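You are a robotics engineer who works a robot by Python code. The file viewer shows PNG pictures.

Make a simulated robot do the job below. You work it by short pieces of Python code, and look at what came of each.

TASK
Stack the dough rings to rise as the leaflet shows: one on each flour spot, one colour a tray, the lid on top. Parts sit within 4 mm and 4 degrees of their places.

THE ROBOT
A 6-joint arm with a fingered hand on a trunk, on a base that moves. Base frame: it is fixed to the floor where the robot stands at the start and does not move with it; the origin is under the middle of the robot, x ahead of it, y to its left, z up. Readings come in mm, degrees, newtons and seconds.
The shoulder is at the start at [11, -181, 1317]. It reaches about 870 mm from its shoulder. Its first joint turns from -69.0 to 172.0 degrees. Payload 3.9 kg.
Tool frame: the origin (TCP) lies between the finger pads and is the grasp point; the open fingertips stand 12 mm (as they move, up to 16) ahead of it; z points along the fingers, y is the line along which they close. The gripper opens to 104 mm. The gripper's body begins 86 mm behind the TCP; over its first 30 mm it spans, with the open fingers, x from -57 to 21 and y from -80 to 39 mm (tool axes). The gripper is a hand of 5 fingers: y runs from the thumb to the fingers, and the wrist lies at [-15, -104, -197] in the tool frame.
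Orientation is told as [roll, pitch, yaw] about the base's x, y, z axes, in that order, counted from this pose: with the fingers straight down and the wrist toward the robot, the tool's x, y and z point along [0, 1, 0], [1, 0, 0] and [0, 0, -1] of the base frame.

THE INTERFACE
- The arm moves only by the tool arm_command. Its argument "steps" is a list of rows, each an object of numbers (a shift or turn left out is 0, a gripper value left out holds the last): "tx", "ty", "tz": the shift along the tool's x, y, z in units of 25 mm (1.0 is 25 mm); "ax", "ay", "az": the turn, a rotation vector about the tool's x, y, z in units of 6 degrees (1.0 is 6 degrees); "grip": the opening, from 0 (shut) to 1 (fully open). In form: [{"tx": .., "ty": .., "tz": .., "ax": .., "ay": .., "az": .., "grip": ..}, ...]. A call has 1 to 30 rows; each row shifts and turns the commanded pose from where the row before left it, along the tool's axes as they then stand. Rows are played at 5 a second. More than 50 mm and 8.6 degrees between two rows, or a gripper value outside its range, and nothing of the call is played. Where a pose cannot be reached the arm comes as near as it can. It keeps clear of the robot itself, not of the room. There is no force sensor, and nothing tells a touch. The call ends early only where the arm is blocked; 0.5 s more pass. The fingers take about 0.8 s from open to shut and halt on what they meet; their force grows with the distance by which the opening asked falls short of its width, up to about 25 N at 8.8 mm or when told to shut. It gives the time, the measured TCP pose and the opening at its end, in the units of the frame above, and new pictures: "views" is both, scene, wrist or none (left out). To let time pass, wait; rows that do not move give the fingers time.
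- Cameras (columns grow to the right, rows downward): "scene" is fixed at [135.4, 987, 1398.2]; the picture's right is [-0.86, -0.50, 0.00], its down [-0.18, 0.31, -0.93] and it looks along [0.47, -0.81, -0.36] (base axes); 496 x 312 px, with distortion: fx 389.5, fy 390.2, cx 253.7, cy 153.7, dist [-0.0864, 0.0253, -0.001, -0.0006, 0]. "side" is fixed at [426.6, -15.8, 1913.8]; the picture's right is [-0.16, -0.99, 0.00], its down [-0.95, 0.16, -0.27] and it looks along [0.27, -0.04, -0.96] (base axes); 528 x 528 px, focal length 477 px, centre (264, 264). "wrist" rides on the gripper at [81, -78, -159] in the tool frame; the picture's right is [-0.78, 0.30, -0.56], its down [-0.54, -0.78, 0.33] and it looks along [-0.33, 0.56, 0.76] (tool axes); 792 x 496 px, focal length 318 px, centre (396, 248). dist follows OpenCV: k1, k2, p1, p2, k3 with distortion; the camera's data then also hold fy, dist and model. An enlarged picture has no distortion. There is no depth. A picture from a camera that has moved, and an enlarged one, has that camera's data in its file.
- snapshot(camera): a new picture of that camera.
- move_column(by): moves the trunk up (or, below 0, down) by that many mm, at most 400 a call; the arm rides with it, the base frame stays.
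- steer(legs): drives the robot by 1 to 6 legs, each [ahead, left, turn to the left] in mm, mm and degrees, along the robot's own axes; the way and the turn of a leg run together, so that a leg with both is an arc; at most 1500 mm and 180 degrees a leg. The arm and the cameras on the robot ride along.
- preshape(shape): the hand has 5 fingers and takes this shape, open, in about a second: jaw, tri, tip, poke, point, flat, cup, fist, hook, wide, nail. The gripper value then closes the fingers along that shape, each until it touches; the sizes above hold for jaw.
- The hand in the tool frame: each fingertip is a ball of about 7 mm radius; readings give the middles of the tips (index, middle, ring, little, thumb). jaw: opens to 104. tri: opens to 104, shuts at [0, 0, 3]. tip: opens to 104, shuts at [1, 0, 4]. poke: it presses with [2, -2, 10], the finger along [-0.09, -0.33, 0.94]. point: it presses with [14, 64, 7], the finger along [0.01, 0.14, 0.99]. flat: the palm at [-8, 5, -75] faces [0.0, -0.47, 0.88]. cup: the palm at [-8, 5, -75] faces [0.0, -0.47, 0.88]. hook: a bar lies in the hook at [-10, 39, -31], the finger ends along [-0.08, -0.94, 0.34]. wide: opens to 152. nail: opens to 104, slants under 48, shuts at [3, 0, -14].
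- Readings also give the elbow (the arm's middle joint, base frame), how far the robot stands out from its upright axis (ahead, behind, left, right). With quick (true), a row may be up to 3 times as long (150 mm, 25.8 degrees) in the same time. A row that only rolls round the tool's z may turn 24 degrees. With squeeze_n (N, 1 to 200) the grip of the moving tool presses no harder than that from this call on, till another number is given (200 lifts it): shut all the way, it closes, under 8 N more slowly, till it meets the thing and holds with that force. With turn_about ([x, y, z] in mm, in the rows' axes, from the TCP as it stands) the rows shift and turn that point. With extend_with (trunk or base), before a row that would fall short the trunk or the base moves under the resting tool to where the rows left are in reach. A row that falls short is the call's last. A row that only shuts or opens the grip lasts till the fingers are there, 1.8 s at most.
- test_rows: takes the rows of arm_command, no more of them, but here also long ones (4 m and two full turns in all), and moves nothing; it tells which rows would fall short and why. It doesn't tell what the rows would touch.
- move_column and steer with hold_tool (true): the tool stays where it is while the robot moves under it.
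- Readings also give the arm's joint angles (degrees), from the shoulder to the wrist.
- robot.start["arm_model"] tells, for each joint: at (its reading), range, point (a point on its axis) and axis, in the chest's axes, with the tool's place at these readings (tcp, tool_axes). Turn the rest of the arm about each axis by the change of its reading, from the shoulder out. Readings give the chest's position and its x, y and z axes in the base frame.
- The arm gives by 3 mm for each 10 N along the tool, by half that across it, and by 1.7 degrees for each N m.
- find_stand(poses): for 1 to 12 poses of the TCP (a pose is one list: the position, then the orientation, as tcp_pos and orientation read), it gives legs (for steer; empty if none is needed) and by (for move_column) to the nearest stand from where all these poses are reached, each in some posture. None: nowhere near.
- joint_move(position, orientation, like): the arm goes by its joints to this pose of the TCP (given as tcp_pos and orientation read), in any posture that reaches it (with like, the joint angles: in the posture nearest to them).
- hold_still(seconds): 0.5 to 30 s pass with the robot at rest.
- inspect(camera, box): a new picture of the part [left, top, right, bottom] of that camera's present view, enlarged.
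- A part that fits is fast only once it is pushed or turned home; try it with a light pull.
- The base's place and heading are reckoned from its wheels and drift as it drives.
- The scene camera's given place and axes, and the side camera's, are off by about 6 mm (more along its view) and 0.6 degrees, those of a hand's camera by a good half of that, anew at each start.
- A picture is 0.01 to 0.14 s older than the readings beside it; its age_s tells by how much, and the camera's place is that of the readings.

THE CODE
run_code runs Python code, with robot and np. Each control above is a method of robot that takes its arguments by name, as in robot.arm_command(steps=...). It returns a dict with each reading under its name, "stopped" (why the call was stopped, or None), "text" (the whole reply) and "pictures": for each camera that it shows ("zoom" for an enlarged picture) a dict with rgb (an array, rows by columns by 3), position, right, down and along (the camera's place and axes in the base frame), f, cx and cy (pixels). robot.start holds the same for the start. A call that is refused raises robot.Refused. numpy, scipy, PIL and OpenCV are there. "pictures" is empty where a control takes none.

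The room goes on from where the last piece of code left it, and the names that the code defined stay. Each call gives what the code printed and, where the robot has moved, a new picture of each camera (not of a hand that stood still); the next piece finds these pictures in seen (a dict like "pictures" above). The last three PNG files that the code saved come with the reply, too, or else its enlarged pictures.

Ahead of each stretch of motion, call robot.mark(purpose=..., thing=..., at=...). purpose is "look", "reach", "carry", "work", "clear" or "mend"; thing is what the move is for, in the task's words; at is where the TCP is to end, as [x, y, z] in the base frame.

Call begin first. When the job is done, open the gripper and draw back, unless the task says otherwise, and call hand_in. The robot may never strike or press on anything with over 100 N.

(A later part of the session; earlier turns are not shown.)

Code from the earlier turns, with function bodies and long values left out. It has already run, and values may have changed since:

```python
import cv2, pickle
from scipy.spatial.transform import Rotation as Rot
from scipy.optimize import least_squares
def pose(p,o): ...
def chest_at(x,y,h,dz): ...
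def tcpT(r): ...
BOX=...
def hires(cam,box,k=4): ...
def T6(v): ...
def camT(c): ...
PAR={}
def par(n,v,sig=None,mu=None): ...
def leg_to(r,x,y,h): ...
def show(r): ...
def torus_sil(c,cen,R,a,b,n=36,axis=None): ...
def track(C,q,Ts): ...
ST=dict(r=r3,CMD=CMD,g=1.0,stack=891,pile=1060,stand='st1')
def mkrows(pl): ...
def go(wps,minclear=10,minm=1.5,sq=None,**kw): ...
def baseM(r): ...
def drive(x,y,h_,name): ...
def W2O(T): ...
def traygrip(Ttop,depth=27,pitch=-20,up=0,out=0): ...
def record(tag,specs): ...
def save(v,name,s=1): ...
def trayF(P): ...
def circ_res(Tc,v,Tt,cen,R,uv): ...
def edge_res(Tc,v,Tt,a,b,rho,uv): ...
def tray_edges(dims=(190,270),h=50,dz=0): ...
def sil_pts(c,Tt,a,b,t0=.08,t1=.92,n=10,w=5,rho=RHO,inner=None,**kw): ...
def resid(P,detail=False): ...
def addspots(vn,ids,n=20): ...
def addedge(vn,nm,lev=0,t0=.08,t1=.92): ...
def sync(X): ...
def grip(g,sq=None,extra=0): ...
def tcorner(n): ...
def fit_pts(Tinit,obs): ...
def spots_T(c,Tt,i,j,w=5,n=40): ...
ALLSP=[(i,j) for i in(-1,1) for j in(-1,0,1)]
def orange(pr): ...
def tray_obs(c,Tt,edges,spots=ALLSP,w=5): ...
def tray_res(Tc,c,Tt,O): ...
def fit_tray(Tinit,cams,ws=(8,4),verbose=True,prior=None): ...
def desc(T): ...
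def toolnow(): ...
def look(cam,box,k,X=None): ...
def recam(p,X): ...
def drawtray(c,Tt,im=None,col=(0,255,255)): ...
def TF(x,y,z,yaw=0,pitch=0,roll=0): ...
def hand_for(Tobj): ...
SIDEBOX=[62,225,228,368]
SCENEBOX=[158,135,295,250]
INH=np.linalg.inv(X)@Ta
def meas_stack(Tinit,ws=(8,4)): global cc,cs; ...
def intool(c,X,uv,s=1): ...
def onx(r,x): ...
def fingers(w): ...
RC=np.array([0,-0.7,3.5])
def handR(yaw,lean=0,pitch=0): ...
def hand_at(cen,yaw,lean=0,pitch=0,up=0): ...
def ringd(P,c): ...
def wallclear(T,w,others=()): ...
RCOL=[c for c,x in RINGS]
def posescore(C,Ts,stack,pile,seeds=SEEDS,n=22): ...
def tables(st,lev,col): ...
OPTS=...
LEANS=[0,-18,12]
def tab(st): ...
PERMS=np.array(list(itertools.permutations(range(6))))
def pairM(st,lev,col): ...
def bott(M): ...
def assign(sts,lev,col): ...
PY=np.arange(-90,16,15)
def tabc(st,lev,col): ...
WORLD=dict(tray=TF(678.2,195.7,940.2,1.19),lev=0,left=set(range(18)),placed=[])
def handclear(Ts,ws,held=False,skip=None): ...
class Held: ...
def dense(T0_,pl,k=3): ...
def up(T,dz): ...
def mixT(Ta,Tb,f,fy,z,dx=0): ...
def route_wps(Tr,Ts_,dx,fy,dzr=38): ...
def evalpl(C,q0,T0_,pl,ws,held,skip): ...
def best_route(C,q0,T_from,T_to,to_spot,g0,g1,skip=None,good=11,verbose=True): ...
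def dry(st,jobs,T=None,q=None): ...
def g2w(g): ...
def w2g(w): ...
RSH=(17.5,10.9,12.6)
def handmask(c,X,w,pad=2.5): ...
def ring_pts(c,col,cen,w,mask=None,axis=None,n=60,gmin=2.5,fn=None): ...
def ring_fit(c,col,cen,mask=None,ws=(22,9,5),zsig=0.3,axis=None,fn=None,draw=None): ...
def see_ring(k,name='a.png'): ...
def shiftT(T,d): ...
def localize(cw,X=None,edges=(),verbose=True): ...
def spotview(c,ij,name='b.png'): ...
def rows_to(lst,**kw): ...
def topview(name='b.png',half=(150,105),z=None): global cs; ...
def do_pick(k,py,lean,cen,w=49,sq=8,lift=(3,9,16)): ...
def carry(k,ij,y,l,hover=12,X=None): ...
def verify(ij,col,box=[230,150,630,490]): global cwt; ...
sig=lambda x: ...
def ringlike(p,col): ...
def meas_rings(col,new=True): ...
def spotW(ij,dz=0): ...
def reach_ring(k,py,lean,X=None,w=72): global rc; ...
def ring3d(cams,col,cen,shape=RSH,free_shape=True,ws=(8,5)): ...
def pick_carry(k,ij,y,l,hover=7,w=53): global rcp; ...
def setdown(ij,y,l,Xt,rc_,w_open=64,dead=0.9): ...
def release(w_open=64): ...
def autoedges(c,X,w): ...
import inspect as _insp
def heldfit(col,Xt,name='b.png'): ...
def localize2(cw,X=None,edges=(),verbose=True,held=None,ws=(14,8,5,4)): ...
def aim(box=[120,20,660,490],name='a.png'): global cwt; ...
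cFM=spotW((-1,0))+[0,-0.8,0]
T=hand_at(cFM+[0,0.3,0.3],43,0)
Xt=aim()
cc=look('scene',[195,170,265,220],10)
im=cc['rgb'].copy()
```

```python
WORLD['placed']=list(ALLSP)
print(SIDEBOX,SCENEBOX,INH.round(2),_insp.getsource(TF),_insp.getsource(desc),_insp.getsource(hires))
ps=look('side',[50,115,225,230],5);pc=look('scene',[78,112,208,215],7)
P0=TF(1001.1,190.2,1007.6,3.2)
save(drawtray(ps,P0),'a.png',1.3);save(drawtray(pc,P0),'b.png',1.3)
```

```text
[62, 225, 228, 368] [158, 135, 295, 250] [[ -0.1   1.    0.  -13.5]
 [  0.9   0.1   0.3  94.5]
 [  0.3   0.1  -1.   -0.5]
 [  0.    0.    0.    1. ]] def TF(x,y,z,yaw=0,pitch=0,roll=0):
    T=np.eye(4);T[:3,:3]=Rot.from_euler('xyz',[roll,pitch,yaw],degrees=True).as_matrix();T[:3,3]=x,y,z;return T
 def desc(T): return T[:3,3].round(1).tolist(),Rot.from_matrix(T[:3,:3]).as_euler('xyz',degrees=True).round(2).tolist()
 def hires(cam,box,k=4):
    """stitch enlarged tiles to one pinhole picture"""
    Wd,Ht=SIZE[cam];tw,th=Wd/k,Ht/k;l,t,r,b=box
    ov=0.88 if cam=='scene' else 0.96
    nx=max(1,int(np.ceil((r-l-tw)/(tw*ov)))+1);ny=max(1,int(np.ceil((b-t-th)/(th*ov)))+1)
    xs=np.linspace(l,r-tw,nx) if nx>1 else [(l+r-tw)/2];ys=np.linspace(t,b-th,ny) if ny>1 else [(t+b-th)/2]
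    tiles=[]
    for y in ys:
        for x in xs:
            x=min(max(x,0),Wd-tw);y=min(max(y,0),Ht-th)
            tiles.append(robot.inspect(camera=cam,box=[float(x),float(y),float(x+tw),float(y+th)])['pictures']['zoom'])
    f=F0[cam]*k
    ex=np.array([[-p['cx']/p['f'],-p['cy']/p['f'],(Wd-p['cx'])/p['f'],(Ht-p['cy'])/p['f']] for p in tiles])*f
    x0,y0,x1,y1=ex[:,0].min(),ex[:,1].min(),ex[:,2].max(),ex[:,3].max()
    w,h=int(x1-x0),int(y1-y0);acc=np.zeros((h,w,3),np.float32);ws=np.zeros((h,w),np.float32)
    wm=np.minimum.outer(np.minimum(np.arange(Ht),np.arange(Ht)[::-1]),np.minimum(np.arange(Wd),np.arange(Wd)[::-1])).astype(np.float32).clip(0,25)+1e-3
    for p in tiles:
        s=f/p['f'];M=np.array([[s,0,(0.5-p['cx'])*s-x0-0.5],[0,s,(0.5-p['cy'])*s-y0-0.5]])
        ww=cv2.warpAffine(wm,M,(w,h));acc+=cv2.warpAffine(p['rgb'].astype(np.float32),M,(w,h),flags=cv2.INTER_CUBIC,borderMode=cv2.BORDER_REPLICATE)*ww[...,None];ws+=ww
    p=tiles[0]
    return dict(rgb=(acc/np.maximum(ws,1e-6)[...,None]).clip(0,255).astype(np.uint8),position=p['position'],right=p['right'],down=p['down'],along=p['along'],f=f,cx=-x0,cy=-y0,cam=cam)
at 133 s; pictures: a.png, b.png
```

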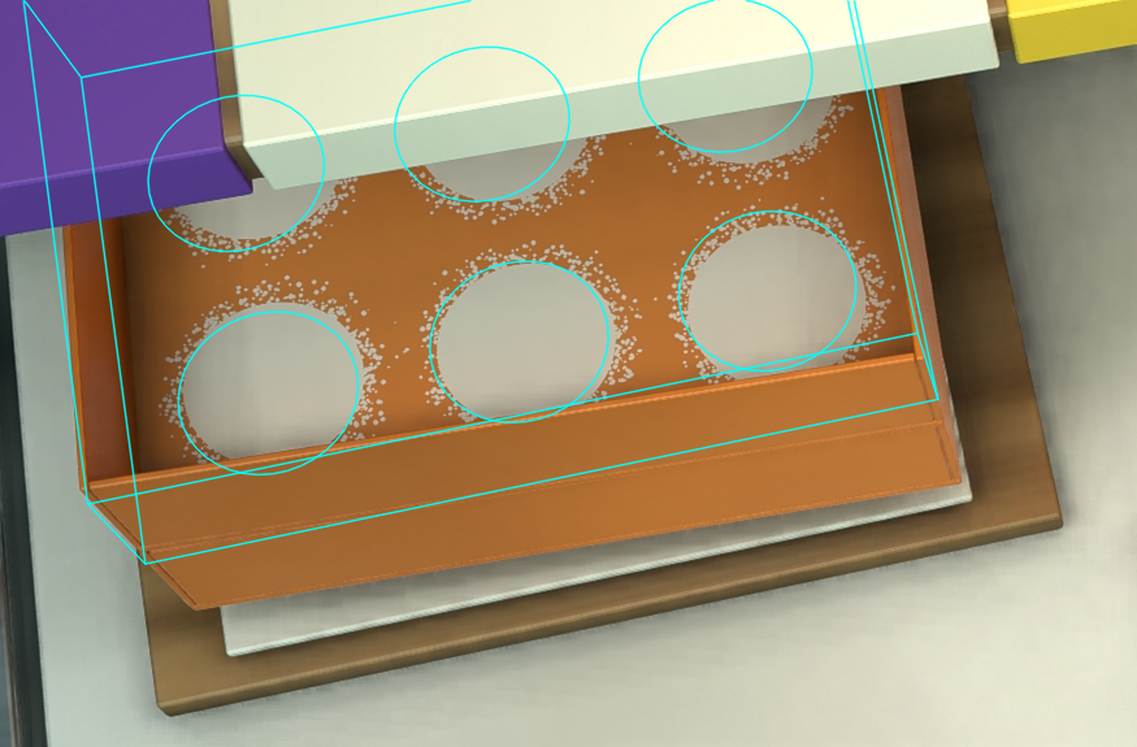

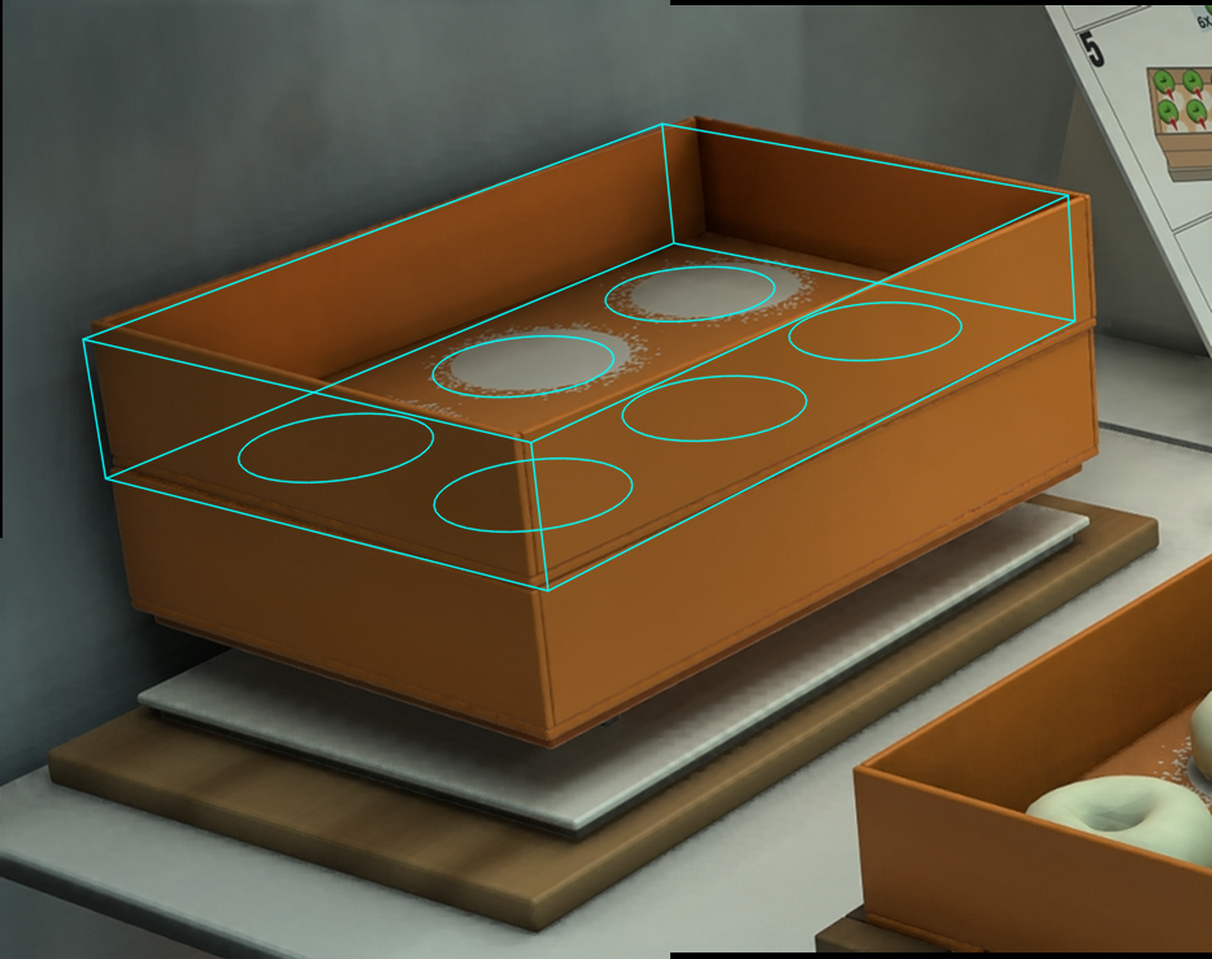

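```python
FRONT=[(-1,-1),(-1,0),(-1,1)]
P1=fit_tray(TF(1000.5,186.5,1007.6,0.2),[(ps,[('topL',.6,.95)],FRONT),(pc,['topB','topR','vBL','vFR'],[(1,-1),(1,0)])],ws=(14,8,4));print(desc(P1))
save(drawtray(ps,P1),'a.png',1.1);save(drawtray(pc,P1),'b.png',1.1)
```

```text
side [('topL', 10, -0.2, 0.2), ((-1, -1), 11, 0.2, 0.3), ((-1, 0), 17, 0.0, 0.4), ((-1, 1), 19, -0.2, 0.2)]
   scene [('topB', 10, -0.1, 0.4), ('topR', 10, -0.2, 0.3), ('vBL', 10, -1.1, 1.1), ('vFR', 10, 0.1, 0.1), ((1, -1), 33, 0.0, 0.2), ((1, 0), 29, -0.1, 0.2)]
   sd [0.14, 0.11, 0.14, 0.08, 0.11, 0.09]
([999.6, 185.7, 1008.2], [-0.01, -0.02, 0.16])
at 133 s; pictures: a.png, b.png
```

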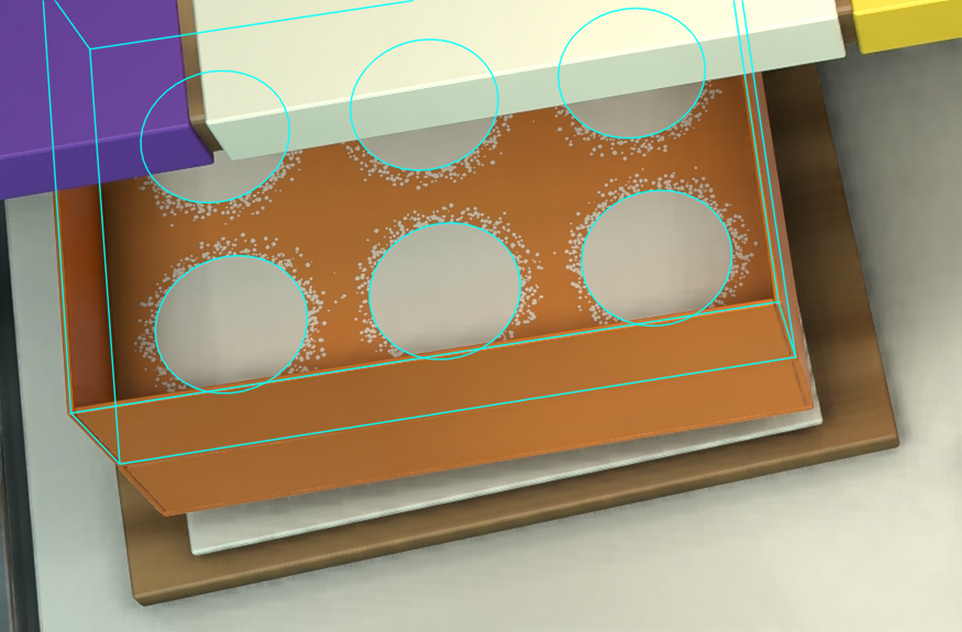

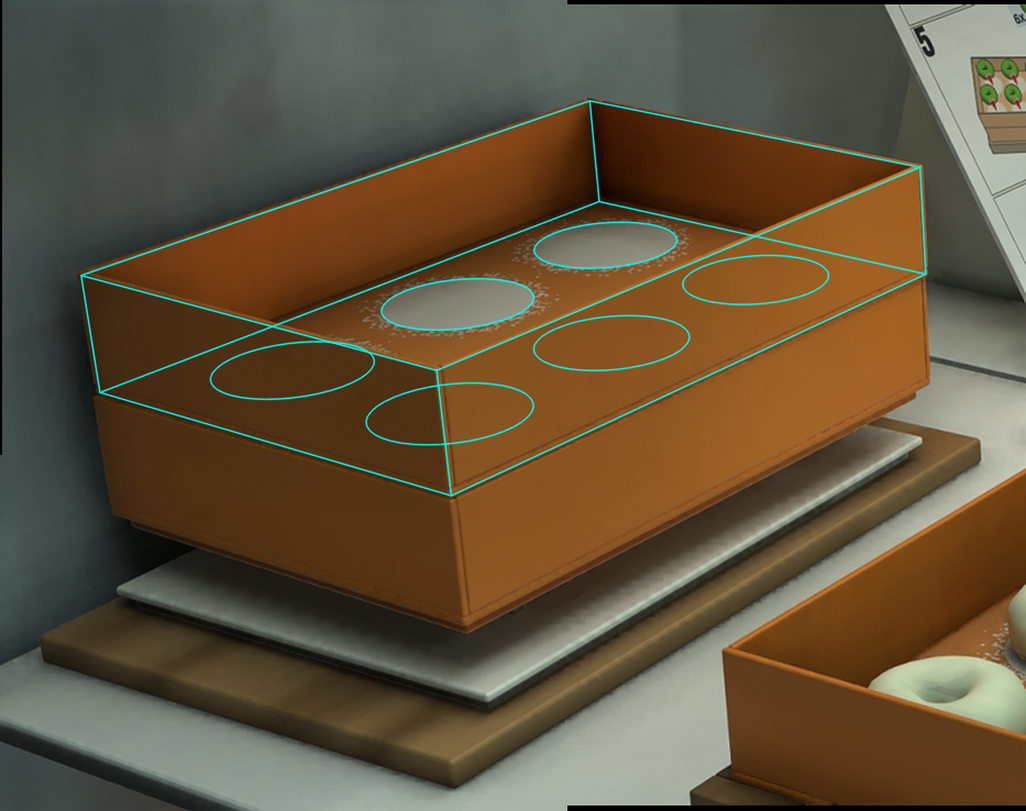

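```python
import time,itertools
IH=np.linalg.inv(INH);print(desc(np.linalg.inv(pose([0,0,0],[0,0,0]))@IH), IH[:3,3])
S2=TF(678.1,195.8,990.2,1.6)
Tg=[P1@IH,up(P1,45)@IH,up(S2,44)@IH,S2@IH,up(S2,60)@IH]
t0=time.time();res=[]
for x in (50,85):
  for y in (40,80,120,160,200):
    for hh in (32,38,44,50,56):
        s,q=posescore(chest_at(x,y,hh,35),Tg,941,1010,n=16);res.append((x,y,hh,s))
    print(x,y,[ (r[2],int(r[3].min()),int(r[3].argmin())) for r in res[-5:]])
print(time.time()-t0)
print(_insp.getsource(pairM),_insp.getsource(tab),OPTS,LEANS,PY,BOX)
```

```text
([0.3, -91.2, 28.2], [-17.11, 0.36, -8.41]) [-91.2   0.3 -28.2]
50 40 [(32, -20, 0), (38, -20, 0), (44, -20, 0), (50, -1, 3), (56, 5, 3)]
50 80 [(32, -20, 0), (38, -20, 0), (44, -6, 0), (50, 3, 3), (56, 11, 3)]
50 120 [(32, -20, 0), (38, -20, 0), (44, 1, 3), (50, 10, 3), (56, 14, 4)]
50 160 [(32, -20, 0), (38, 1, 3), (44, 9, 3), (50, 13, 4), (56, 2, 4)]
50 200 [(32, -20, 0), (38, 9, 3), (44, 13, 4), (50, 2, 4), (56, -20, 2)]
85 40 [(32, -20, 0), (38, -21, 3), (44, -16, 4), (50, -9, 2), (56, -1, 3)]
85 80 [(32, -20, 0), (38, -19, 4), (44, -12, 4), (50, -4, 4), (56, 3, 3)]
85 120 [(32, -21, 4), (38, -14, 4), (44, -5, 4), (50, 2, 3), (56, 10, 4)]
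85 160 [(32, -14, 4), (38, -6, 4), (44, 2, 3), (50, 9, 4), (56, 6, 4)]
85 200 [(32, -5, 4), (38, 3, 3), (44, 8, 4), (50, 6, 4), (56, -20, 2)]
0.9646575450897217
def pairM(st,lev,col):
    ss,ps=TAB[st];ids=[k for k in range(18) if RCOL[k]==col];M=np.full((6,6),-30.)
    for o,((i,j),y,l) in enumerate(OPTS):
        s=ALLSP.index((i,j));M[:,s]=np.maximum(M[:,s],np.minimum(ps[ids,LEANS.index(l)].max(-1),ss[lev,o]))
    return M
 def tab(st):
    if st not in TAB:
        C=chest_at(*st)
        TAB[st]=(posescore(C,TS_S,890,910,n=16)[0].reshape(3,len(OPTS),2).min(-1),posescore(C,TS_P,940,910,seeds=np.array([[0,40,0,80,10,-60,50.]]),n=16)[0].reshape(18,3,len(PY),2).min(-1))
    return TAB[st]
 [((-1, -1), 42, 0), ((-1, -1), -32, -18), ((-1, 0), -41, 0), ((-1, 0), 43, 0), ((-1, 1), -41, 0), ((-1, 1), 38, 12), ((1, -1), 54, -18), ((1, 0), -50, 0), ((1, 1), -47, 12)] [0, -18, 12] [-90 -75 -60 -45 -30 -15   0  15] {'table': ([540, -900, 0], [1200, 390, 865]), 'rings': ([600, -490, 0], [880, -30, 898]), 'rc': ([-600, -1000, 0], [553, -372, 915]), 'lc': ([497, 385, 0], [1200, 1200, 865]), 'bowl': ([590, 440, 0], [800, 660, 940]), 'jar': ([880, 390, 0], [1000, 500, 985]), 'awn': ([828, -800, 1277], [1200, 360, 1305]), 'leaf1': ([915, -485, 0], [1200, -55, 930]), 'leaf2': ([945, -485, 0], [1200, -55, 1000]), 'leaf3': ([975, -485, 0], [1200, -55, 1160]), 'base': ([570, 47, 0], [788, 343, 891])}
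at 133 s; pictures: none, as the robot has not moved
```

```python
TAB={}
t0=time.time()
A=[]
for x in (30,50,70):
  for y in (100,130,160,190,220):
    for hh in (34,38,42,46,50,54):
        s,q=posescore(chest_at(x,y,hh,35),Tg,941,1010,n=16)
        if s.min()>=7:A.append(((x,y,hh,35),s.min()))
print(len(A),time.time()-t0)
for st,_ in A:tabc(st,1,'G')
print(time.time()-t0)
B=[(x,y,hh,35) for x in (50,80) for y in (-20,20,60,100) for hh in (30,36,42,48)]
for st in B:tabc(st,1,'G')
print(time.time()-t0)
def pscore(sts,lev,col):
    M=np.array([pairM(s,lev,col) for s in sts]).max(0);v=M[np.arange(6),PERMS];return v.min(1).max()
R=sorted([(min(pscore([a,b],1,'G'),sa),pscore([a,b],1,'G'),sa,a,b) for a,sa in A for b in B],reverse=True)
for r_ in R[:25]:print(np.round(r_[:3],1),r_[3:])
print(sorted([(round(pscore([b],1,'G'),1),b) for b in TAB],reverse=True)[:6])
```

```text
36 2.554570436477661
7.815806865692139
11.333910942077637
[12.2 12.2 14.1] ((50, 220, 38, 35), (50, 20, 42, 35))
[12.2 12.2 13. ] ((50, 190, 42, 35), (50, 20, 42, 35))
[12.2 12.2 12.9] ((30, 220, 42, 35), (50, 20, 42, 35))
[11.8 11.8 14.1] ((50, 220, 38, 35), (50, -20, 42, 35))
[11.6 11.6 14.1] ((50, 220, 38, 35), (80, 20, 42, 35))
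[11.3 11.3 14.1] ((50, 220, 38, 35), (80, -20, 42, 35))
[10.9 10.9 12.9] ((30, 220, 42, 35), (80, 20, 42, 35))
[10.9 12.2 10.9] ((70, 220, 38, 35), (50, 20, 42, 35))
[10.9 10.9 10.9] ((70, 220, 38, 35), (80, 20, 42, 35))
[10.9 10.9 13. ] ((50, 190, 42, 35), (80, 20, 42, 35))
[10.7 10.7 15.3] ((30, 130, 50, 35), (50, 20, 42, 35))
[10.7 10.7 12.3] ((50, 160, 46, 35), (50, 20, 42, 35))
[10.4 10.4 13. ] ((50, 190, 42, 35), (50, -20, 42, 35))
[10.4 10.4 12.9] ((30, 220, 42, 35), (50, -20, 42, 35))
[10.4 10.4 13.9] ((30, 160, 46, 35), (50, 20, 42, 35))
[10.4 10.4 13.9] ((30, 160, 46, 35), (50, -20, 42, 35))
[10.2 10.2 15.3] ((30, 130, 50, 35), (50, -20, 42, 35))
[10.1 10.1 13.1] ((50, 220, 42, 35), (50, 20, 42, 35))
[10.1 10.1 10.9] ((70, 220, 38, 35), (50, -20, 42, 35))
[10.1 10.1 14.1] ((50, 220, 38, 35), (80, 60, 36, 35))
[ 9.9  9.9 13.9] ((30, 160, 46, 35), (80, 20, 42, 35))
[ 9.8  9.8 13. ] ((50, 190, 42, 35), (80, 60, 36, 35))
[ 9.8  9.8 13. ] ((50, 190, 42, 35), (80, -20, 42, 35))
[ 9.8  9.8 10.9] ((70, 220, 38, 35), (80, 60, 36, 35))
[ 9.8  9.8 10.9] ((70, 220, 38, 35), (80, -20, 42, 35))
[(np.float64(8.3), (50, 60, 42, 35)), (np.float64(8.0), (80, 20, 42, 35)), (np.float64(6.8), (50, 60, 36, 35)), (np.float64(5.0), (80, 100, 36, 35)), (np.float64(3.9), (80, 60, 36, 35)), (np.float64(3.6), (50, 20, 48, 35))]
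at 133 s; pictures: none, as the robot has not moved
```

```python
for pr in [((50,190,42,35),(50,20,42,35)),((30,130,50,35),(50,20,42,35)),((50,160,46,35),(50,20,42,35)),((50,60,42,35),)]:
    print(pr);assign(list(pr),1,'G')
print([k for k in range(18) if RCOL[k]=='G'],ALLSP)
for st in [(50,190,42,35),(50,20,42,35),(50,60,42,35)]:print(st);print(pairM(st,1,'G').round())
```

```text
((50, 190, 42, 35), (50, 20, 42, 35))
8 [ 720. -231.  884.] (50, 190, 42, 35) ((1, 1), -47, 12) spot 18 pick [ 13 -20 -20 -20 -20 -20 -20 -20] [ -9.  57.  63.  24. -74. 126.]
9 [ 699. -305.  884.] (50, 20, 42, 35) ((1, 0), -50, 0) spot 16 pick [ 15  21   9 -20 -20 -20 -20 -20] [ -4.  51.  74.  17. -87. 110.]
11 [ 745. -461.  884.] (50, 20, 42, 35) ((-1, 0), 43, 0) spot 15 pick [-20 -20  12 -20 -20   2 -20 -20] [  3.  58.  40.  26. -52.  78.]
12 [640. -67. 884.] (50, 20, 42, 35) ((-1, 1), 38, 12) spot 13 pick [ 0  7 15 24 25 25 23 13] [-11.  30. 103.  -6. -74.  88.]
13 [ 620. -153.  884.] (50, 20, 42, 35) ((-1, -1), 42, 0) spot 25 pick [-20   0   8  19  17 -20 -20 -20] [-13.  37. 103.  -1. -90.  96.]
14 [ 632. -227.  884.] (50, 20, 42, 35) ((1, -1), 54, -18) spot 27 pick [-20 -20   4  12  18  -7 -20 -20] [-16.  46.  97.   4. -87.  76.]
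((30, 130, 50, 35), (50, 20, 42, 35))
8 [ 720. -231.  884.] (50, 20, 42, 35) ((1, 0), -50, 0) spot 16 pick [ 10  16  24  28  18  -7 -20 -20] [ -5.  48.  81.  11. -75.  89.]
9 [ 699. -305.  884.] (50, 20, 42, 35) ((-1, 0), 43, 0) spot 15 pick [ 15  21   9 -20 -20 -20 -20 -20] [ -4.  51.  74.  17. -87. 110.]
11 [ 745. -461.  884.] (50, 20, 42, 35) ((-1, 1), 38, 12) spot 13 pick [ 11  11   0 -20  -2 -20 -20 -20] [ -8.  59.  48.  27. -53. 105.]
12 [640. -67. 884.] (30, 130, 50, 35) ((1, 1), -47, 12) spot 20 pick [ 11 -20 -20 -20 -20 -20 -20 -20] [ -15.   48.   95.   17. -102.  147.]
13 [ 620. -153.  884.] (50, 20, 42, 35) ((-1, -1), 42, 0) spot 25 pick [-20   0   8  19  17 -20 -20 -20] [-13.  37. 103.  -1. -90.  96.]
14 [ 632. -227.  884.] (50, 20, 42, 35) ((1, -1), 54, -18) spot 27 pick [-20 -20   4  12  18  -7 -20 -20] [-16.  46.  97.   4. -87.  76.]
((50, 160, 46, 35), (50, 20, 42, 35))
8 [ 720. -231.  884.] (50, 20, 42, 35) ((1, 0), -50, 0) spot 16 pick [ 10  16  24  28  18  -7 -20 -20] [ -5.  48.  81.  11. -75.  89.]
9 [ 699. -305.  884.] (50, 20, 42, 35) ((-1, 0), 43, 0) spot 15 pick [ 15  21   9 -20 -20 -20 -20 -20] [ -4.  51.  74.  17. -87. 110.]
11 [ 745. -461.  884.] (50, 20, 42, 35) ((-1, 1), 38, 12) spot 13 pick [ 11  11   0 -20  -2 -20 -20 -20] [ -8.  59.  48.  27. -53. 105.]
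12 [640. -67. 884.] (50, 160, 46, 35) ((1, 1), -47, 12) spot 19 pick [ 11 -20 -20 -20 -20 -20 -20 -20] [ -16.   47.   97.   14. -102.  145.]
13 [ 620. -153.  884.] (50, 20, 42, 35) ((-1, -1), 42, 0) spot 25 pick [-20   0   8  19  17 -20 -20 -20] [-13.  37. 103.  -1. -90.  96.]
14 [ 632. -227.  884.] (50, 20, 42, 35) ((1, -1), 54, -18) spot 27 pick [-20 -20   4  12  18  -7 -20 -20] [-16.  46.  97.   4. -87.  76.]
((50, 60, 42, 35),)
8 [ 720. -231.  884.] (50, 60, 42, 35) ((1, 0), -50, 0) spot 17 pick [ 13  20  26  17 -20 -20 -20 -20] [ -2.  49.  75.  12. -80.  98.]
9 [ 699. -305.  884.] (50, 60, 42, 35) ((-1, 0), 43, 0) spot 20 pick [ 20  13 -20 -20 -20 -20 -20 -20] [  2.  51.  63.  19. -90. 115.]
11 [ 745. -461.  884.] (50, 60, 42, 35) ((1, 1), -47, 12) spot 12 pick [-20   7   8   5 -20 -20 -20 -20] [ -9.  61.  39.  40. -36.  82.]
12 [640. -67. 884.] (50, 60, 42, 35) ((-1, 1), 38, 12) spot 16 pick [  0   8  16  25  25  13 -20 -20] [-18.  39. 105.  -0. -70.  94.]
13 [ 620. -153.  884.] (50, 60, 42, 35) ((-1, -1), 42, 0) spot 30 pick [-20   4  14   9 -20 -20 -20 -20] [-14.  42. 100.   6. -96. 109.]
14 [ 632. -227.  884.] (50, 60, 42, 35) ((1, -1), 54, -18) spot 32 pick [-20   2   9  14 -20 -20 -20 -20] [-15.  49.  92.  11. -92.  86.]
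[8, 9, 11, 12, 13, 14] [(-1, -1), (-1, 0), (-1, 1), (1, -1), (1, 0), (1, 1)]
(50, 190, 42, 35)
[[  0.  16.  13.  18.  11.  13.]
 [  0.  10.   9.   9.  10. -20.]
 [-20. -20. -20. -20. -20. -20.]
 [  0.  12.  11.   3.  11.  11.]
 [  0. -20. -20.  13. -20. -20.]
 [  0. -20. -20.  12. -20. -20.]]
(50, 20, 42, 35)
[[25. 15. 13. 27. 16. -1.]
 [21. 15. 13. 25. 16. -1.]
 [12. 12. 11. 14. 12. -1.]
 [25. 15. 13. 22. 16. -1.]
 [19. 15. 13. 23. 16. -1.]
 [10. 10. 10. 18. 10. -1.]]
(50, 60, 42, 35)
[[26. 20. 16. 29. 17. 12.]
 [20. 20. 12. 23. 17. 12.]
 [ 5.  0.  8.  5.  0.  8.]
 [29. 20. 16. 22. 17. 12.]
 [14. 14. 13. 18. 14. 12.]
 [10. 10.  5. 14. 10.  5.]]
at 133 s; pictures: none, as the robot has not moved
```

```python
STT=(40,130,50,35)
print(posescore(chest_at(*STT),Tg,941,1010)[0].round())
for p,o in [([720,190,1010],[0,-8,22]),([760,188,1030],[0,-12,15]),([790,188,1045],[0,-15,10])]:
    M=pose(p,o);print(p,[posescore(chest_at(*(np.array([85.5,85.3,31.2,35])*(1-f)+np.array(STT)*f)),[M],941,1010)[0].round()[0] for f in (0,.33,.66,1)])
print((P1@IH)[:3,3],traygrip(P1,28,-17)[:3,3]);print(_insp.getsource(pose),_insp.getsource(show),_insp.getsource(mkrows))
```

```text
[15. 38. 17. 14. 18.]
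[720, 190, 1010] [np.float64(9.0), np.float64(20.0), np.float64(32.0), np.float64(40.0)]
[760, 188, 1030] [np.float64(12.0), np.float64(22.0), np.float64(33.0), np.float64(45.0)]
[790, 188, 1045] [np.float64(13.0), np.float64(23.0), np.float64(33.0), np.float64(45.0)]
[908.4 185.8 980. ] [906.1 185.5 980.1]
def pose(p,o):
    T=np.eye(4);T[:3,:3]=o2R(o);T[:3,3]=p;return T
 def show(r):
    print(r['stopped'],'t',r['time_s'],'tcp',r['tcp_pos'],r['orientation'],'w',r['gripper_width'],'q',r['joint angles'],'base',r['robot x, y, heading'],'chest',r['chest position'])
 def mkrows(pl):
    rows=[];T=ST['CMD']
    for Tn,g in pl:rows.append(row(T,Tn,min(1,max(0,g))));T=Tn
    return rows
at 133 s; pictures: none, as the robot has not moved
```

```python
Tgr=P1@IH
robot.mark(purpose='reach',thing='second tray',at=[float(a) for a in Tgr[:3,3]])
sync(Xt);M=pose([790,188,1045],[0,-15,10])
go([(W2O(up(Xt,62)),w2g(67),26),(W2O(M),0.9)],blend=22)
r=robot.preshape(shape='jaw');ST.update(r=r,g=1.0);show(r)
r0=r;r=robot.steer(legs=[leg_to(r0,*STT[:3])],hold_tool=True);show(r);print(r['text'][:300])
ST['r']=r;ST['CMD']=tcpT(r);par('st5',PAR['st4'].copy(),[4,4,.5]);ST['stand']='st5'
```

```text
rows 10 ikerr 0.0 margin 5.0 sig 95.0 clear (39, 'stack', 6) dq 6.0 qend [ 35.   0.  78. -18. -64.  22.]
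None t 135.7 tcp [788.7, 187.2, 1045.6] [0.2, -14.9, 10.2] w 94.6 q [35.1, -0.3, 0.0, 78.9, -18.6, -65.1, 21.6] base [83.9, 85.0, 31.4] chest [61.0, 66.4, 1351.3]
cmd-meas [-0.6  1.  -0.6] [-0.1, -0.2, 0.01]
None t 136.6 tcp [788.5, 187.5, 1045.3] [0.3, -14.8, 10.4] w 104.2 q [35.1, -0.3, 0.0, 78.9, -18.6, -65.1, 21.5] base [83.9, 85.0, 31.4] chest [61.1, 66.5, 1351.3]
None t 139.9 tcp [789.2, 185.0, 1046.4] [0.2, -14.9, 10.4] w 99.3 q [16.1, 37.9, 0.0, 92.1, 4.3, -67.7, 42.6] base [38.9, 132.4, 50.0] chest [24.7, 103.0, 1351.4]
time_s: 139.9
tcp_pos: [789.2, 185.0, 1046.4]
orientation: [0.2, -14.9, 10.4]
gripper_width: 99.3
shape: jaw
fingertips: [[5.8, 59.1, 2.8], [-11.5, 58.8, 4.1], [-28.4, 59.7, 0.2], [-42.5, 53.4, -18.2], [-0.8, -59.4, 2.0]]
joint angles: [16.1, 37.9, 0.0, 92.1, 4.3, -67.7, 42.6]
elbow: [407.0, -33.7,
at 140 s; pictures: scene, wrist, side
```

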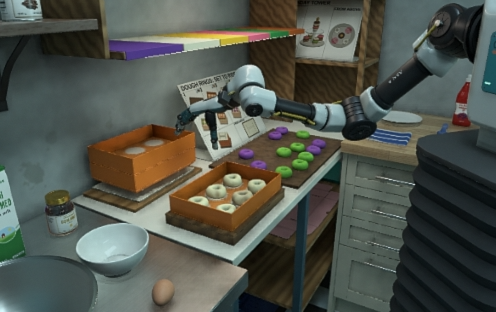

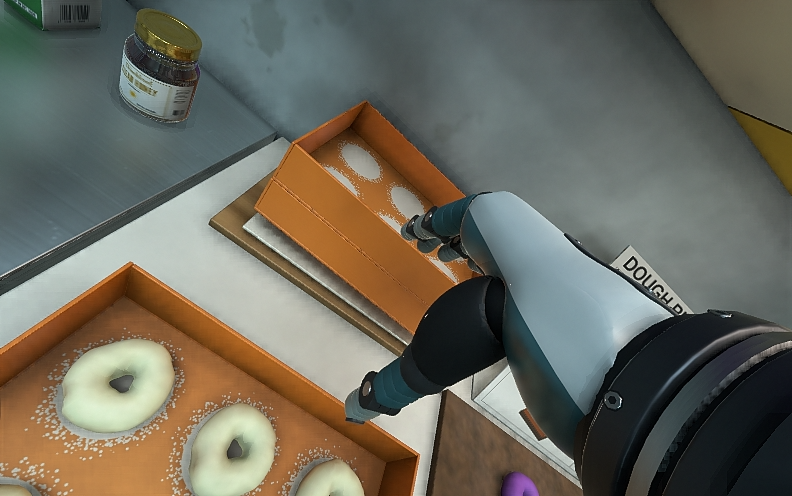

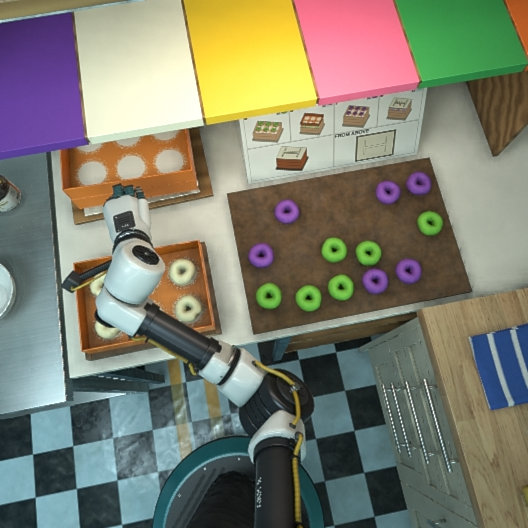

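```python
def loc_on(cw,items,X=None,ws=(16,9,5,4),tsig=4,rsig=0.3):
    """true tool pose from trays of known pose; items: (T, edges, spots)"""
    X=toolnow() if X is None else X;x=np.zeros(6);hm=handmask(cw,X,ST['r']['gripper_width'],2.0)
    for w in ws:
        c=recam(cw,X@T6(x));OO=[]
        for T,ed,sp in items:
            O=[]
            for k,n,rho,p in tray_obs(c,T,ed,sp,w):
                p=p[hm[p[:,1].astype(int).clip(0,hm.shape[0]-1),p[:,0].astype(int).clip(0,hm.shape[1]-1)]==0]
                if len(p)>2:O.append((k,n,rho,p))
            OO.append((T,O))
        def f(y):
            Tc=camT(recam(cw,X@T6(y)));return np.concatenate([r for T,O in OO for r in tray_res(Tc,cw,T,O)]+[y[:3]/tsig,y[3:]/rsig])
        s=least_squares(f,x,loss='cauchy',f_scale=1.0 if w<6 else 2.5,x_scale=[1,1,1,.3,.3,.3]);x=s.x
    Xt=X@T6(x);c=recam(cw,Xt)
    for T,O in OO:print('  ',[(o[1],len(r),round(float(np.median(r)),1),round(float(np.median(np.abs(r))),1)) for o,r in zip(O,tray_res(camT(c),cw,T,O))])
    print('true-read',(Xt[:3,3]-X[:3,3]).round(1),np.degrees(Rot.from_matrix(Xt[:3,:3]@X[:3,:3].T).as_rotvec()).round(2).tolist(),'sd',np.sqrt(np.diag(np.linalg.pinv(s.jac.T@s.jac))).round(2).tolist())
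    return Xt,c
cw=look('wrist',[0,80,500,496],3)
Xt,c=loc_on(cw,[(P1,[('topB',.55,.92),'topL','vFL'],[(1,1),(1,0)]),(WORLD['tray'],[('topB',.35,.92),('topL',.08,.4)],[])])
save(drawtray(c,WORLD['tray'],drawtray(c,P1)),'a.png',0.8)
WORLD['placed']=[(-1,-1),(1,-1)];meas_rings('W');WORLD['placed']=list(ALLSP)
cc=look('scene',[190,165,270,220],10);im=cc['rgb'].copy()
for ij in ALLSP:cv2.polylines(im,[(torus_sil(cc,spotW(ij),*RSH,n=60)[0]*16-8).astype(np.int32)],True,(255,0,0),1,cv2.LINE_AA,4)
save(im,'c.png',1.3)
```

```text
[('topB', 7, 1.0, 1.0), ('topL', 10, -0.1, 0.1), ('vFL', 9, -0.1, 0.1), ((1, 1), 24, -0.3, 0.3), ((1, 0), 19, 0.1, 0.4)]
   [('topB', 10, -0.1, 0.1), ('topL', 9, 0.0, 0.1)]
true-read [-0.9  0.4 -0.5] [0.09, -0.04, 0.01] sd [0.34, 0.14, 0.77, 0.13, 0.12, 0.05]
(-1, -1) off x -0.1 y -1.0  |1.0|  (to base 1.3)  size 57.0 x 60.3
(1, -1) off x -2.0 y -0.3  |2.1|  (to base 2.9)  size 58.5 x 60.5
at 140 s; pictures: a.png, b.png, c.png
```

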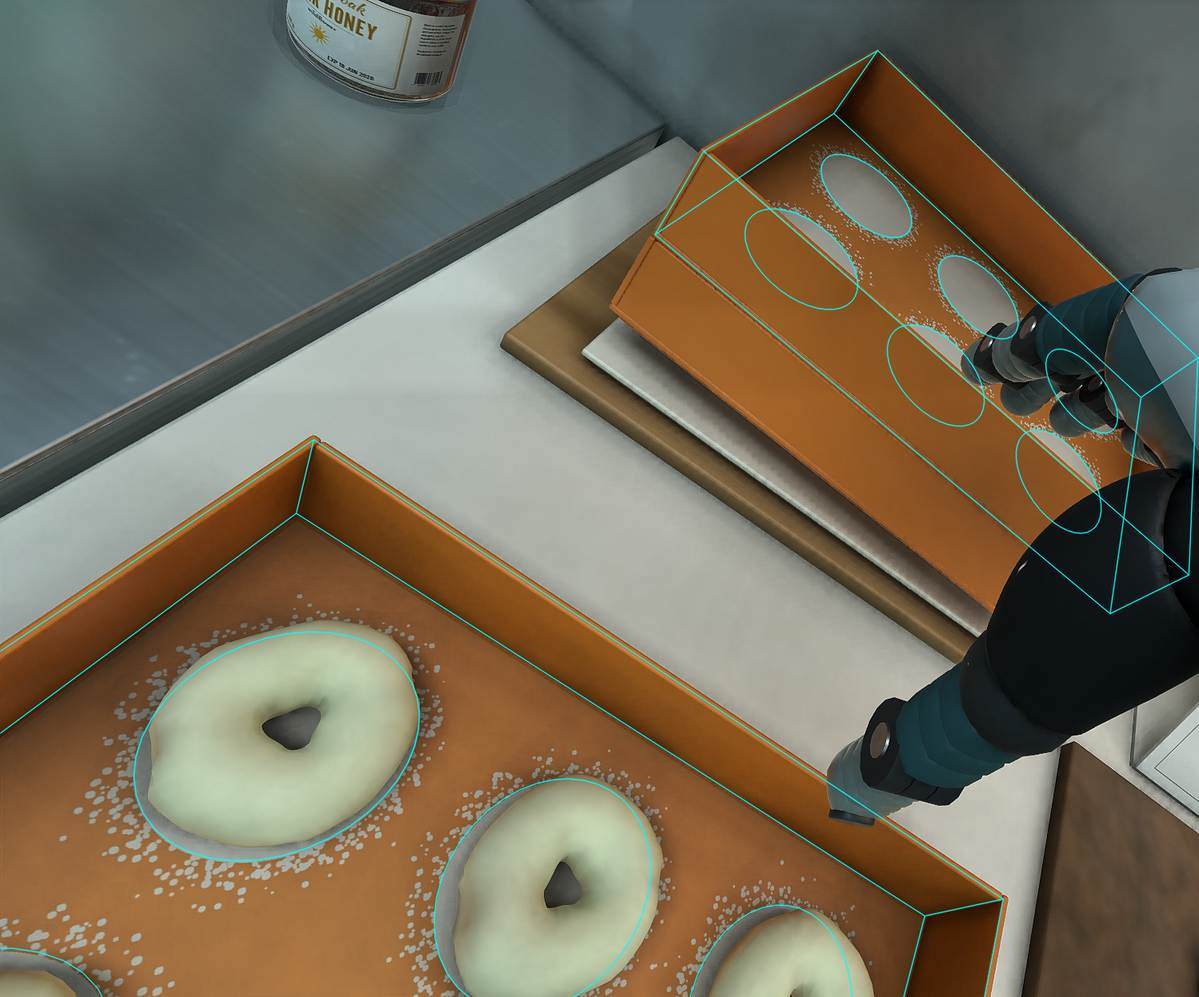

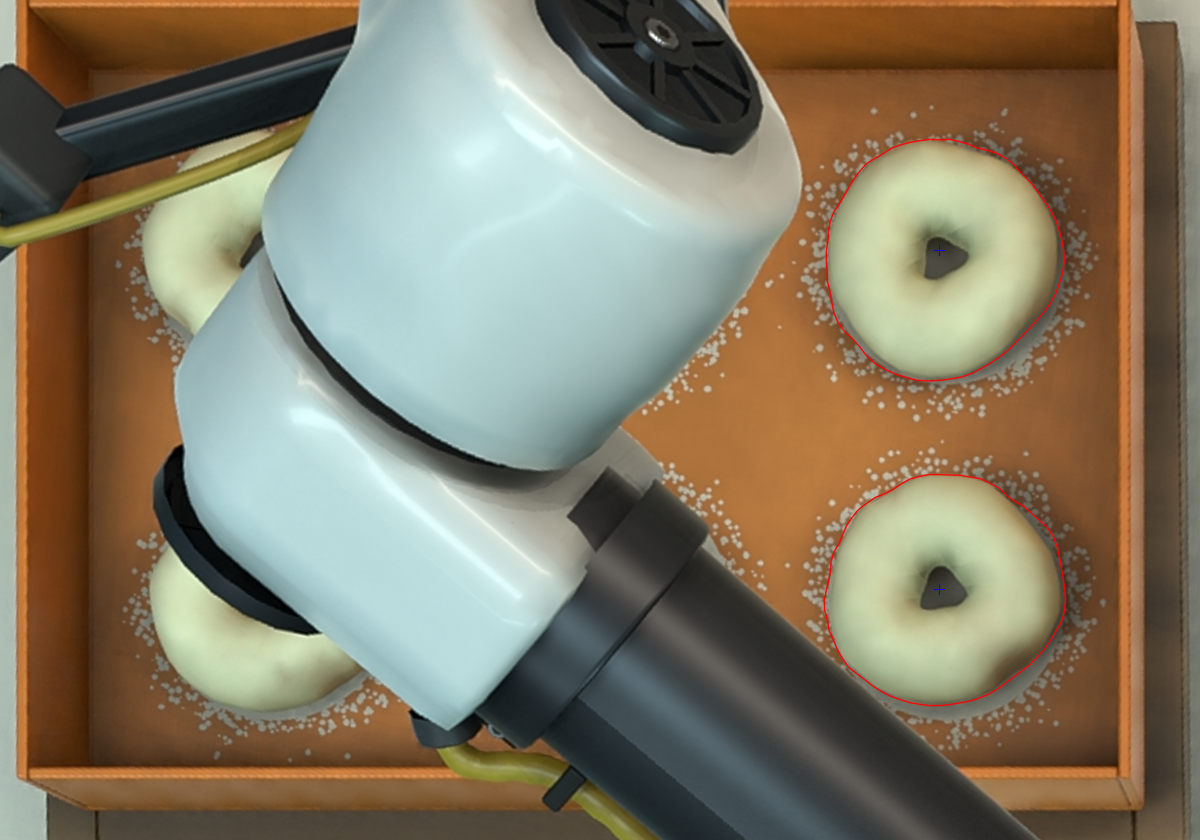

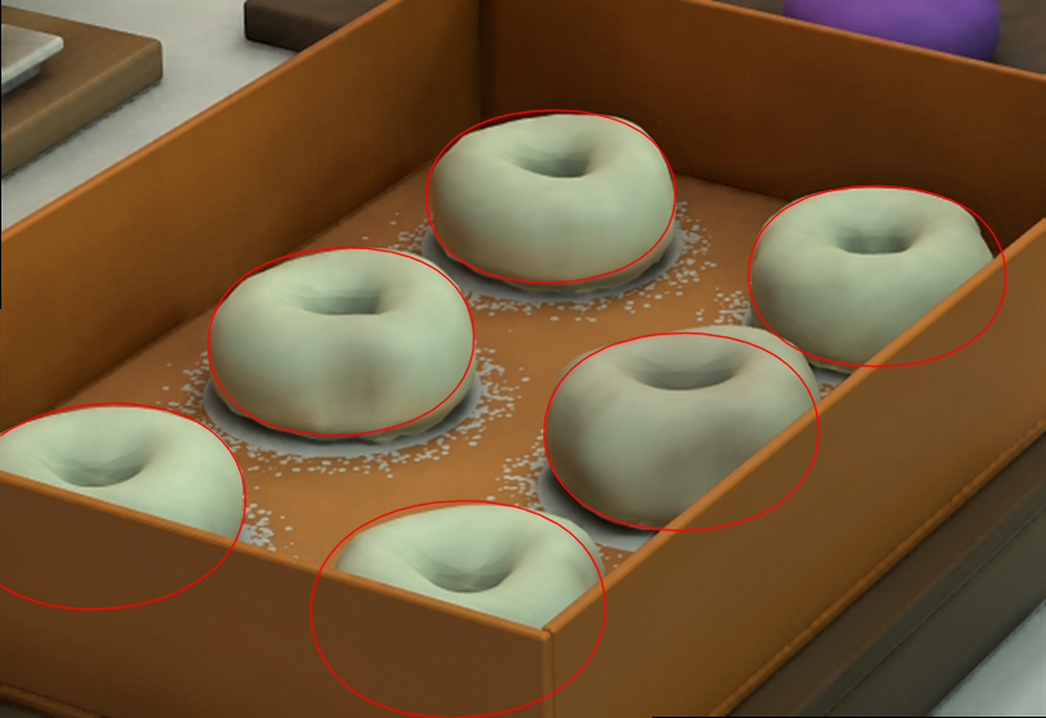

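```python
PAR['st5'][:2]+=[-0.6,0.3]
Tgr=P1@pose([-91.6,0.3,-28],[0.3,-17,6.3])
sync(Xt)
go([(W2O(shiftT(Tgr,[-8,0,56])),0.45),(W2O(Tgr),0.3,20)],blend=24)
cw=look('wrist',[60,20,620,440],3)
X=toolnow();Xt,c=loc_on(cw,[(P1,autoedges(cw,X,30) if False else [('topB',.3,.92),'topL','vFL'],[(1,1),(1,0),(-1,1)])])
save(drawtray(c,P1),'a.png',0.7)
D=np.linalg.inv(P1)@Xt;print(D[:3,3],(Xt[:3,3]-Tgr[:3,3]))
```

```text
rows 8 ikerr 0.0 margin 36.0 sig 54.0 clear (23, 'pile', 6) dq 12.0 qend [ 42.  31.  38.  -5. -36.  35.]
None t 142.5 tcp [907.7, 188.9, 980.6] [0.0, -16.9, 6.8] w 30.4 q [41.4, 30.3, 0.0, 41.0, -5.7, -38.0, 35.2] base [38.9, 132.4, 50.0] chest [26.5, 103.1, 1351.1]
cmd-meas [-0.9 -2.9 -0.5] [-0.12, 0.25, 0.14]
   [('topB', 8, 0.0, 0.0), ('topL', 10, -0.1, 0.1), ('vFL', 10, 0.0, 0.0), ((1, 1), 26, 0.1, 0.4), ((1, 0), 17, 0.1, 0.2), ((-1, 1), 8, 0.2, 0.4)]
true-read [-0.8 -1.2 -0. ] [0.07, 0.03, 0.15] sd [0.18, 0.24, 0.37, 0.09, 0.1, 0.08]
[-91.5   2.  -27.6] [0.1 1.7 0.4]
at 143 s; pictures: scene, wrist, side, a.png
```

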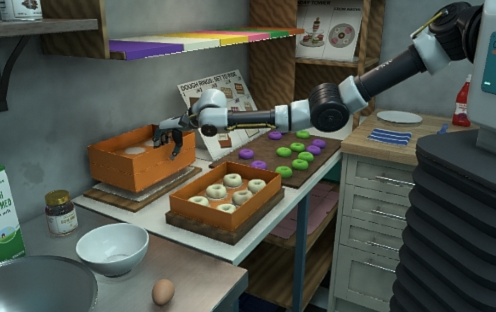

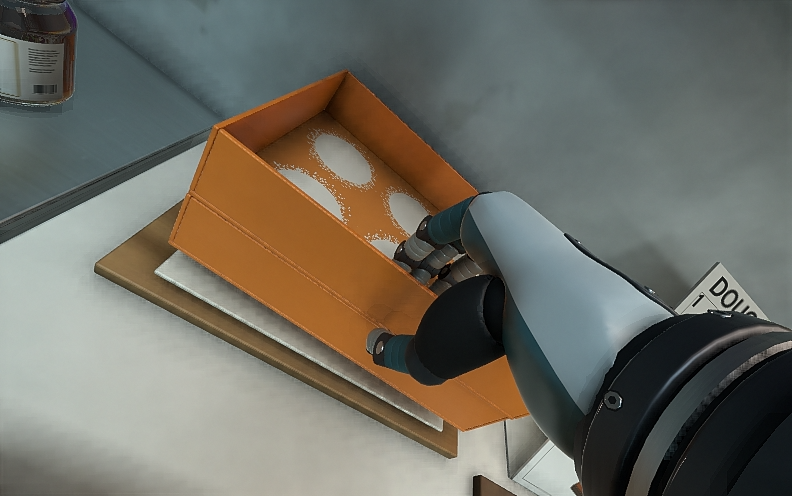

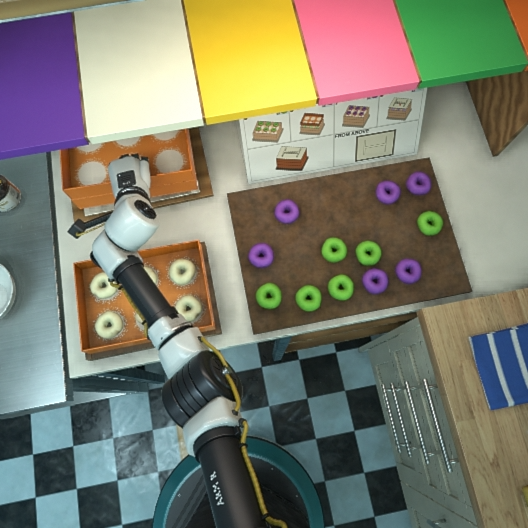

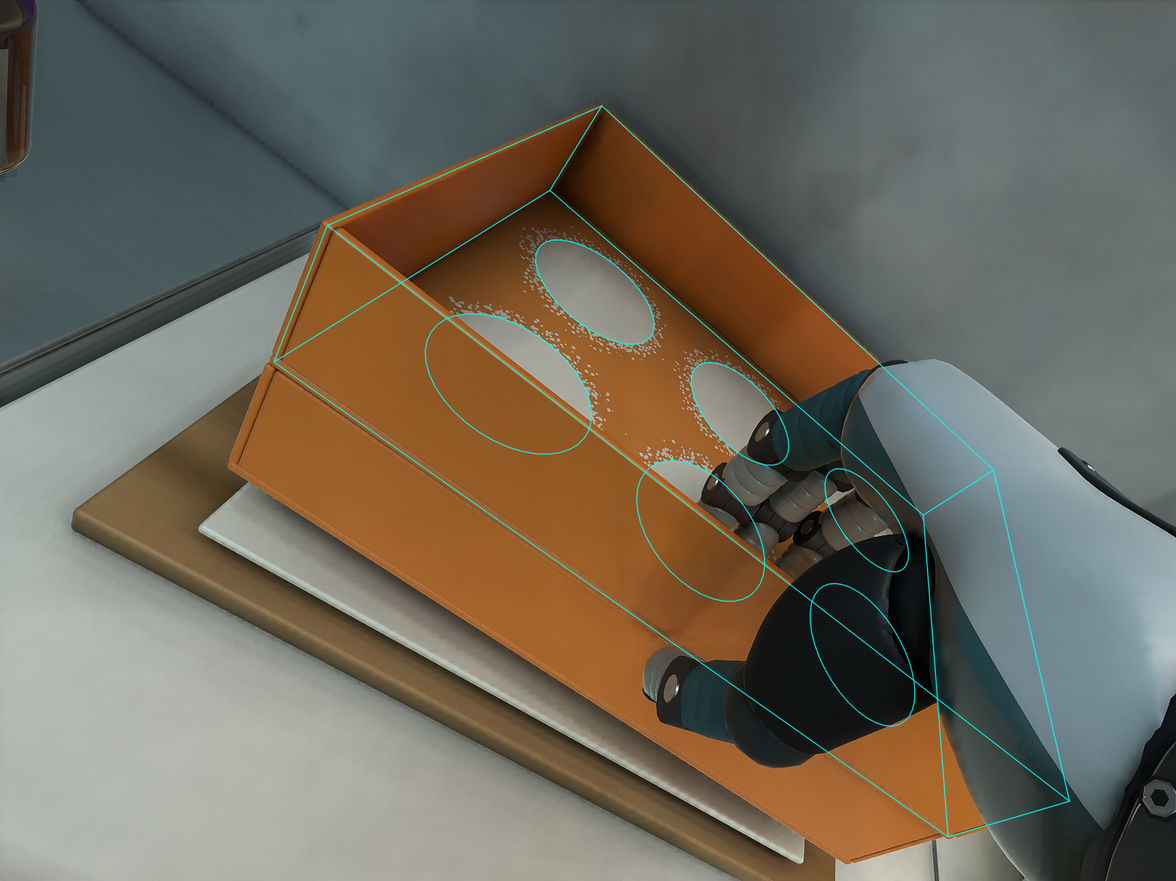

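```python
robot.mark(purpose='carry',thing='second tray onto the first',at=[float(a) for a in (S2@IH)[:3,3]])
sync(Xt)
grip(0,200)
X1=up(Xt,27)
go([(W2O(X1),0,12)],startv=8)
cw=look('wrist',[60,20,620,440],3);X=toolnow()
Ta=fit_tray(X@INH,[(cw,[('topB',.3,.92),'topL','vFL'],[(1,1),(1,0),(-1,1)])],ws=(30,16,8,4));print(desc(Ta));save(drawtray(cw,Ta),'a.png',0.7)
print(desc(np.linalg.inv(pose([0,0,0],[0,0,0]))@np.linalg.inv(Ta)@X),(np.linalg.inv(Ta)@X)[:3,3])
pc=look('scene',[78,102,208,215],6);save(drawtray(pc,Ta),'b.png',1.2)
```

```text
None t 144.0 tcp [907.6, 188.6, 980.5] [0.0, -16.6, 6.8] w 0.1 q [41.5, 30.3, 0.0, 40.9, -5.5, -38.3, 35.1] base [38.9, 132.4, 50.0] chest [26.5, 103.0, 1351.1]
[[5.7, 2.6, 4.1], [-10.6, 3.1, 2.9], [-27.8, 1.6, 1.0], [-42.9, 3.5, -11.8], [-0.1, -11.1, 3.0]]
rows 3 ikerr 0.0 margin 39.0 sig 59.0 clear (32, 'pile', 6) dq 2.0 qend [ 41.  32.  46.  -3. -42.  33.]
None t 145.2 tcp [907.1, 187.2, 1007.1] [0.2, -16.8, 6.7] w 0.1 q [40.4, 31.6, 0.0, 47.4, -3.2, -43.6, 33.8] base [38.9, 132.4, 50.0] chest [27.0, 103.1, 1351.1]
cmd-meas [-0.2  0.5  0.5] [-0.08, -0.06, -0.22]
   wrist [('topB', 7, 0.2, 0.2), ('topL', 10, -0.0, 0.0), ('vFL', 10, 0.1, 0.2), ((1, 1), 26, 0.0, 0.3), ((1, 0), 15, 0.2, 0.3), ((-1, 1), 11, 0.0, 0.6)]
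   sd [0.28, 0.16, 0.23, 0.1, 0.09, 0.1]
([998.2, 174.1, 1038.3], [1.62, -1.72, -6.55])
([1.7, -91.6, 28.5], [-14.76, -1.0, -13.11]) [-91.6   1.7 -28.5]
at 145 s; pictures: scene, wrist, side, a.png, b.png
```

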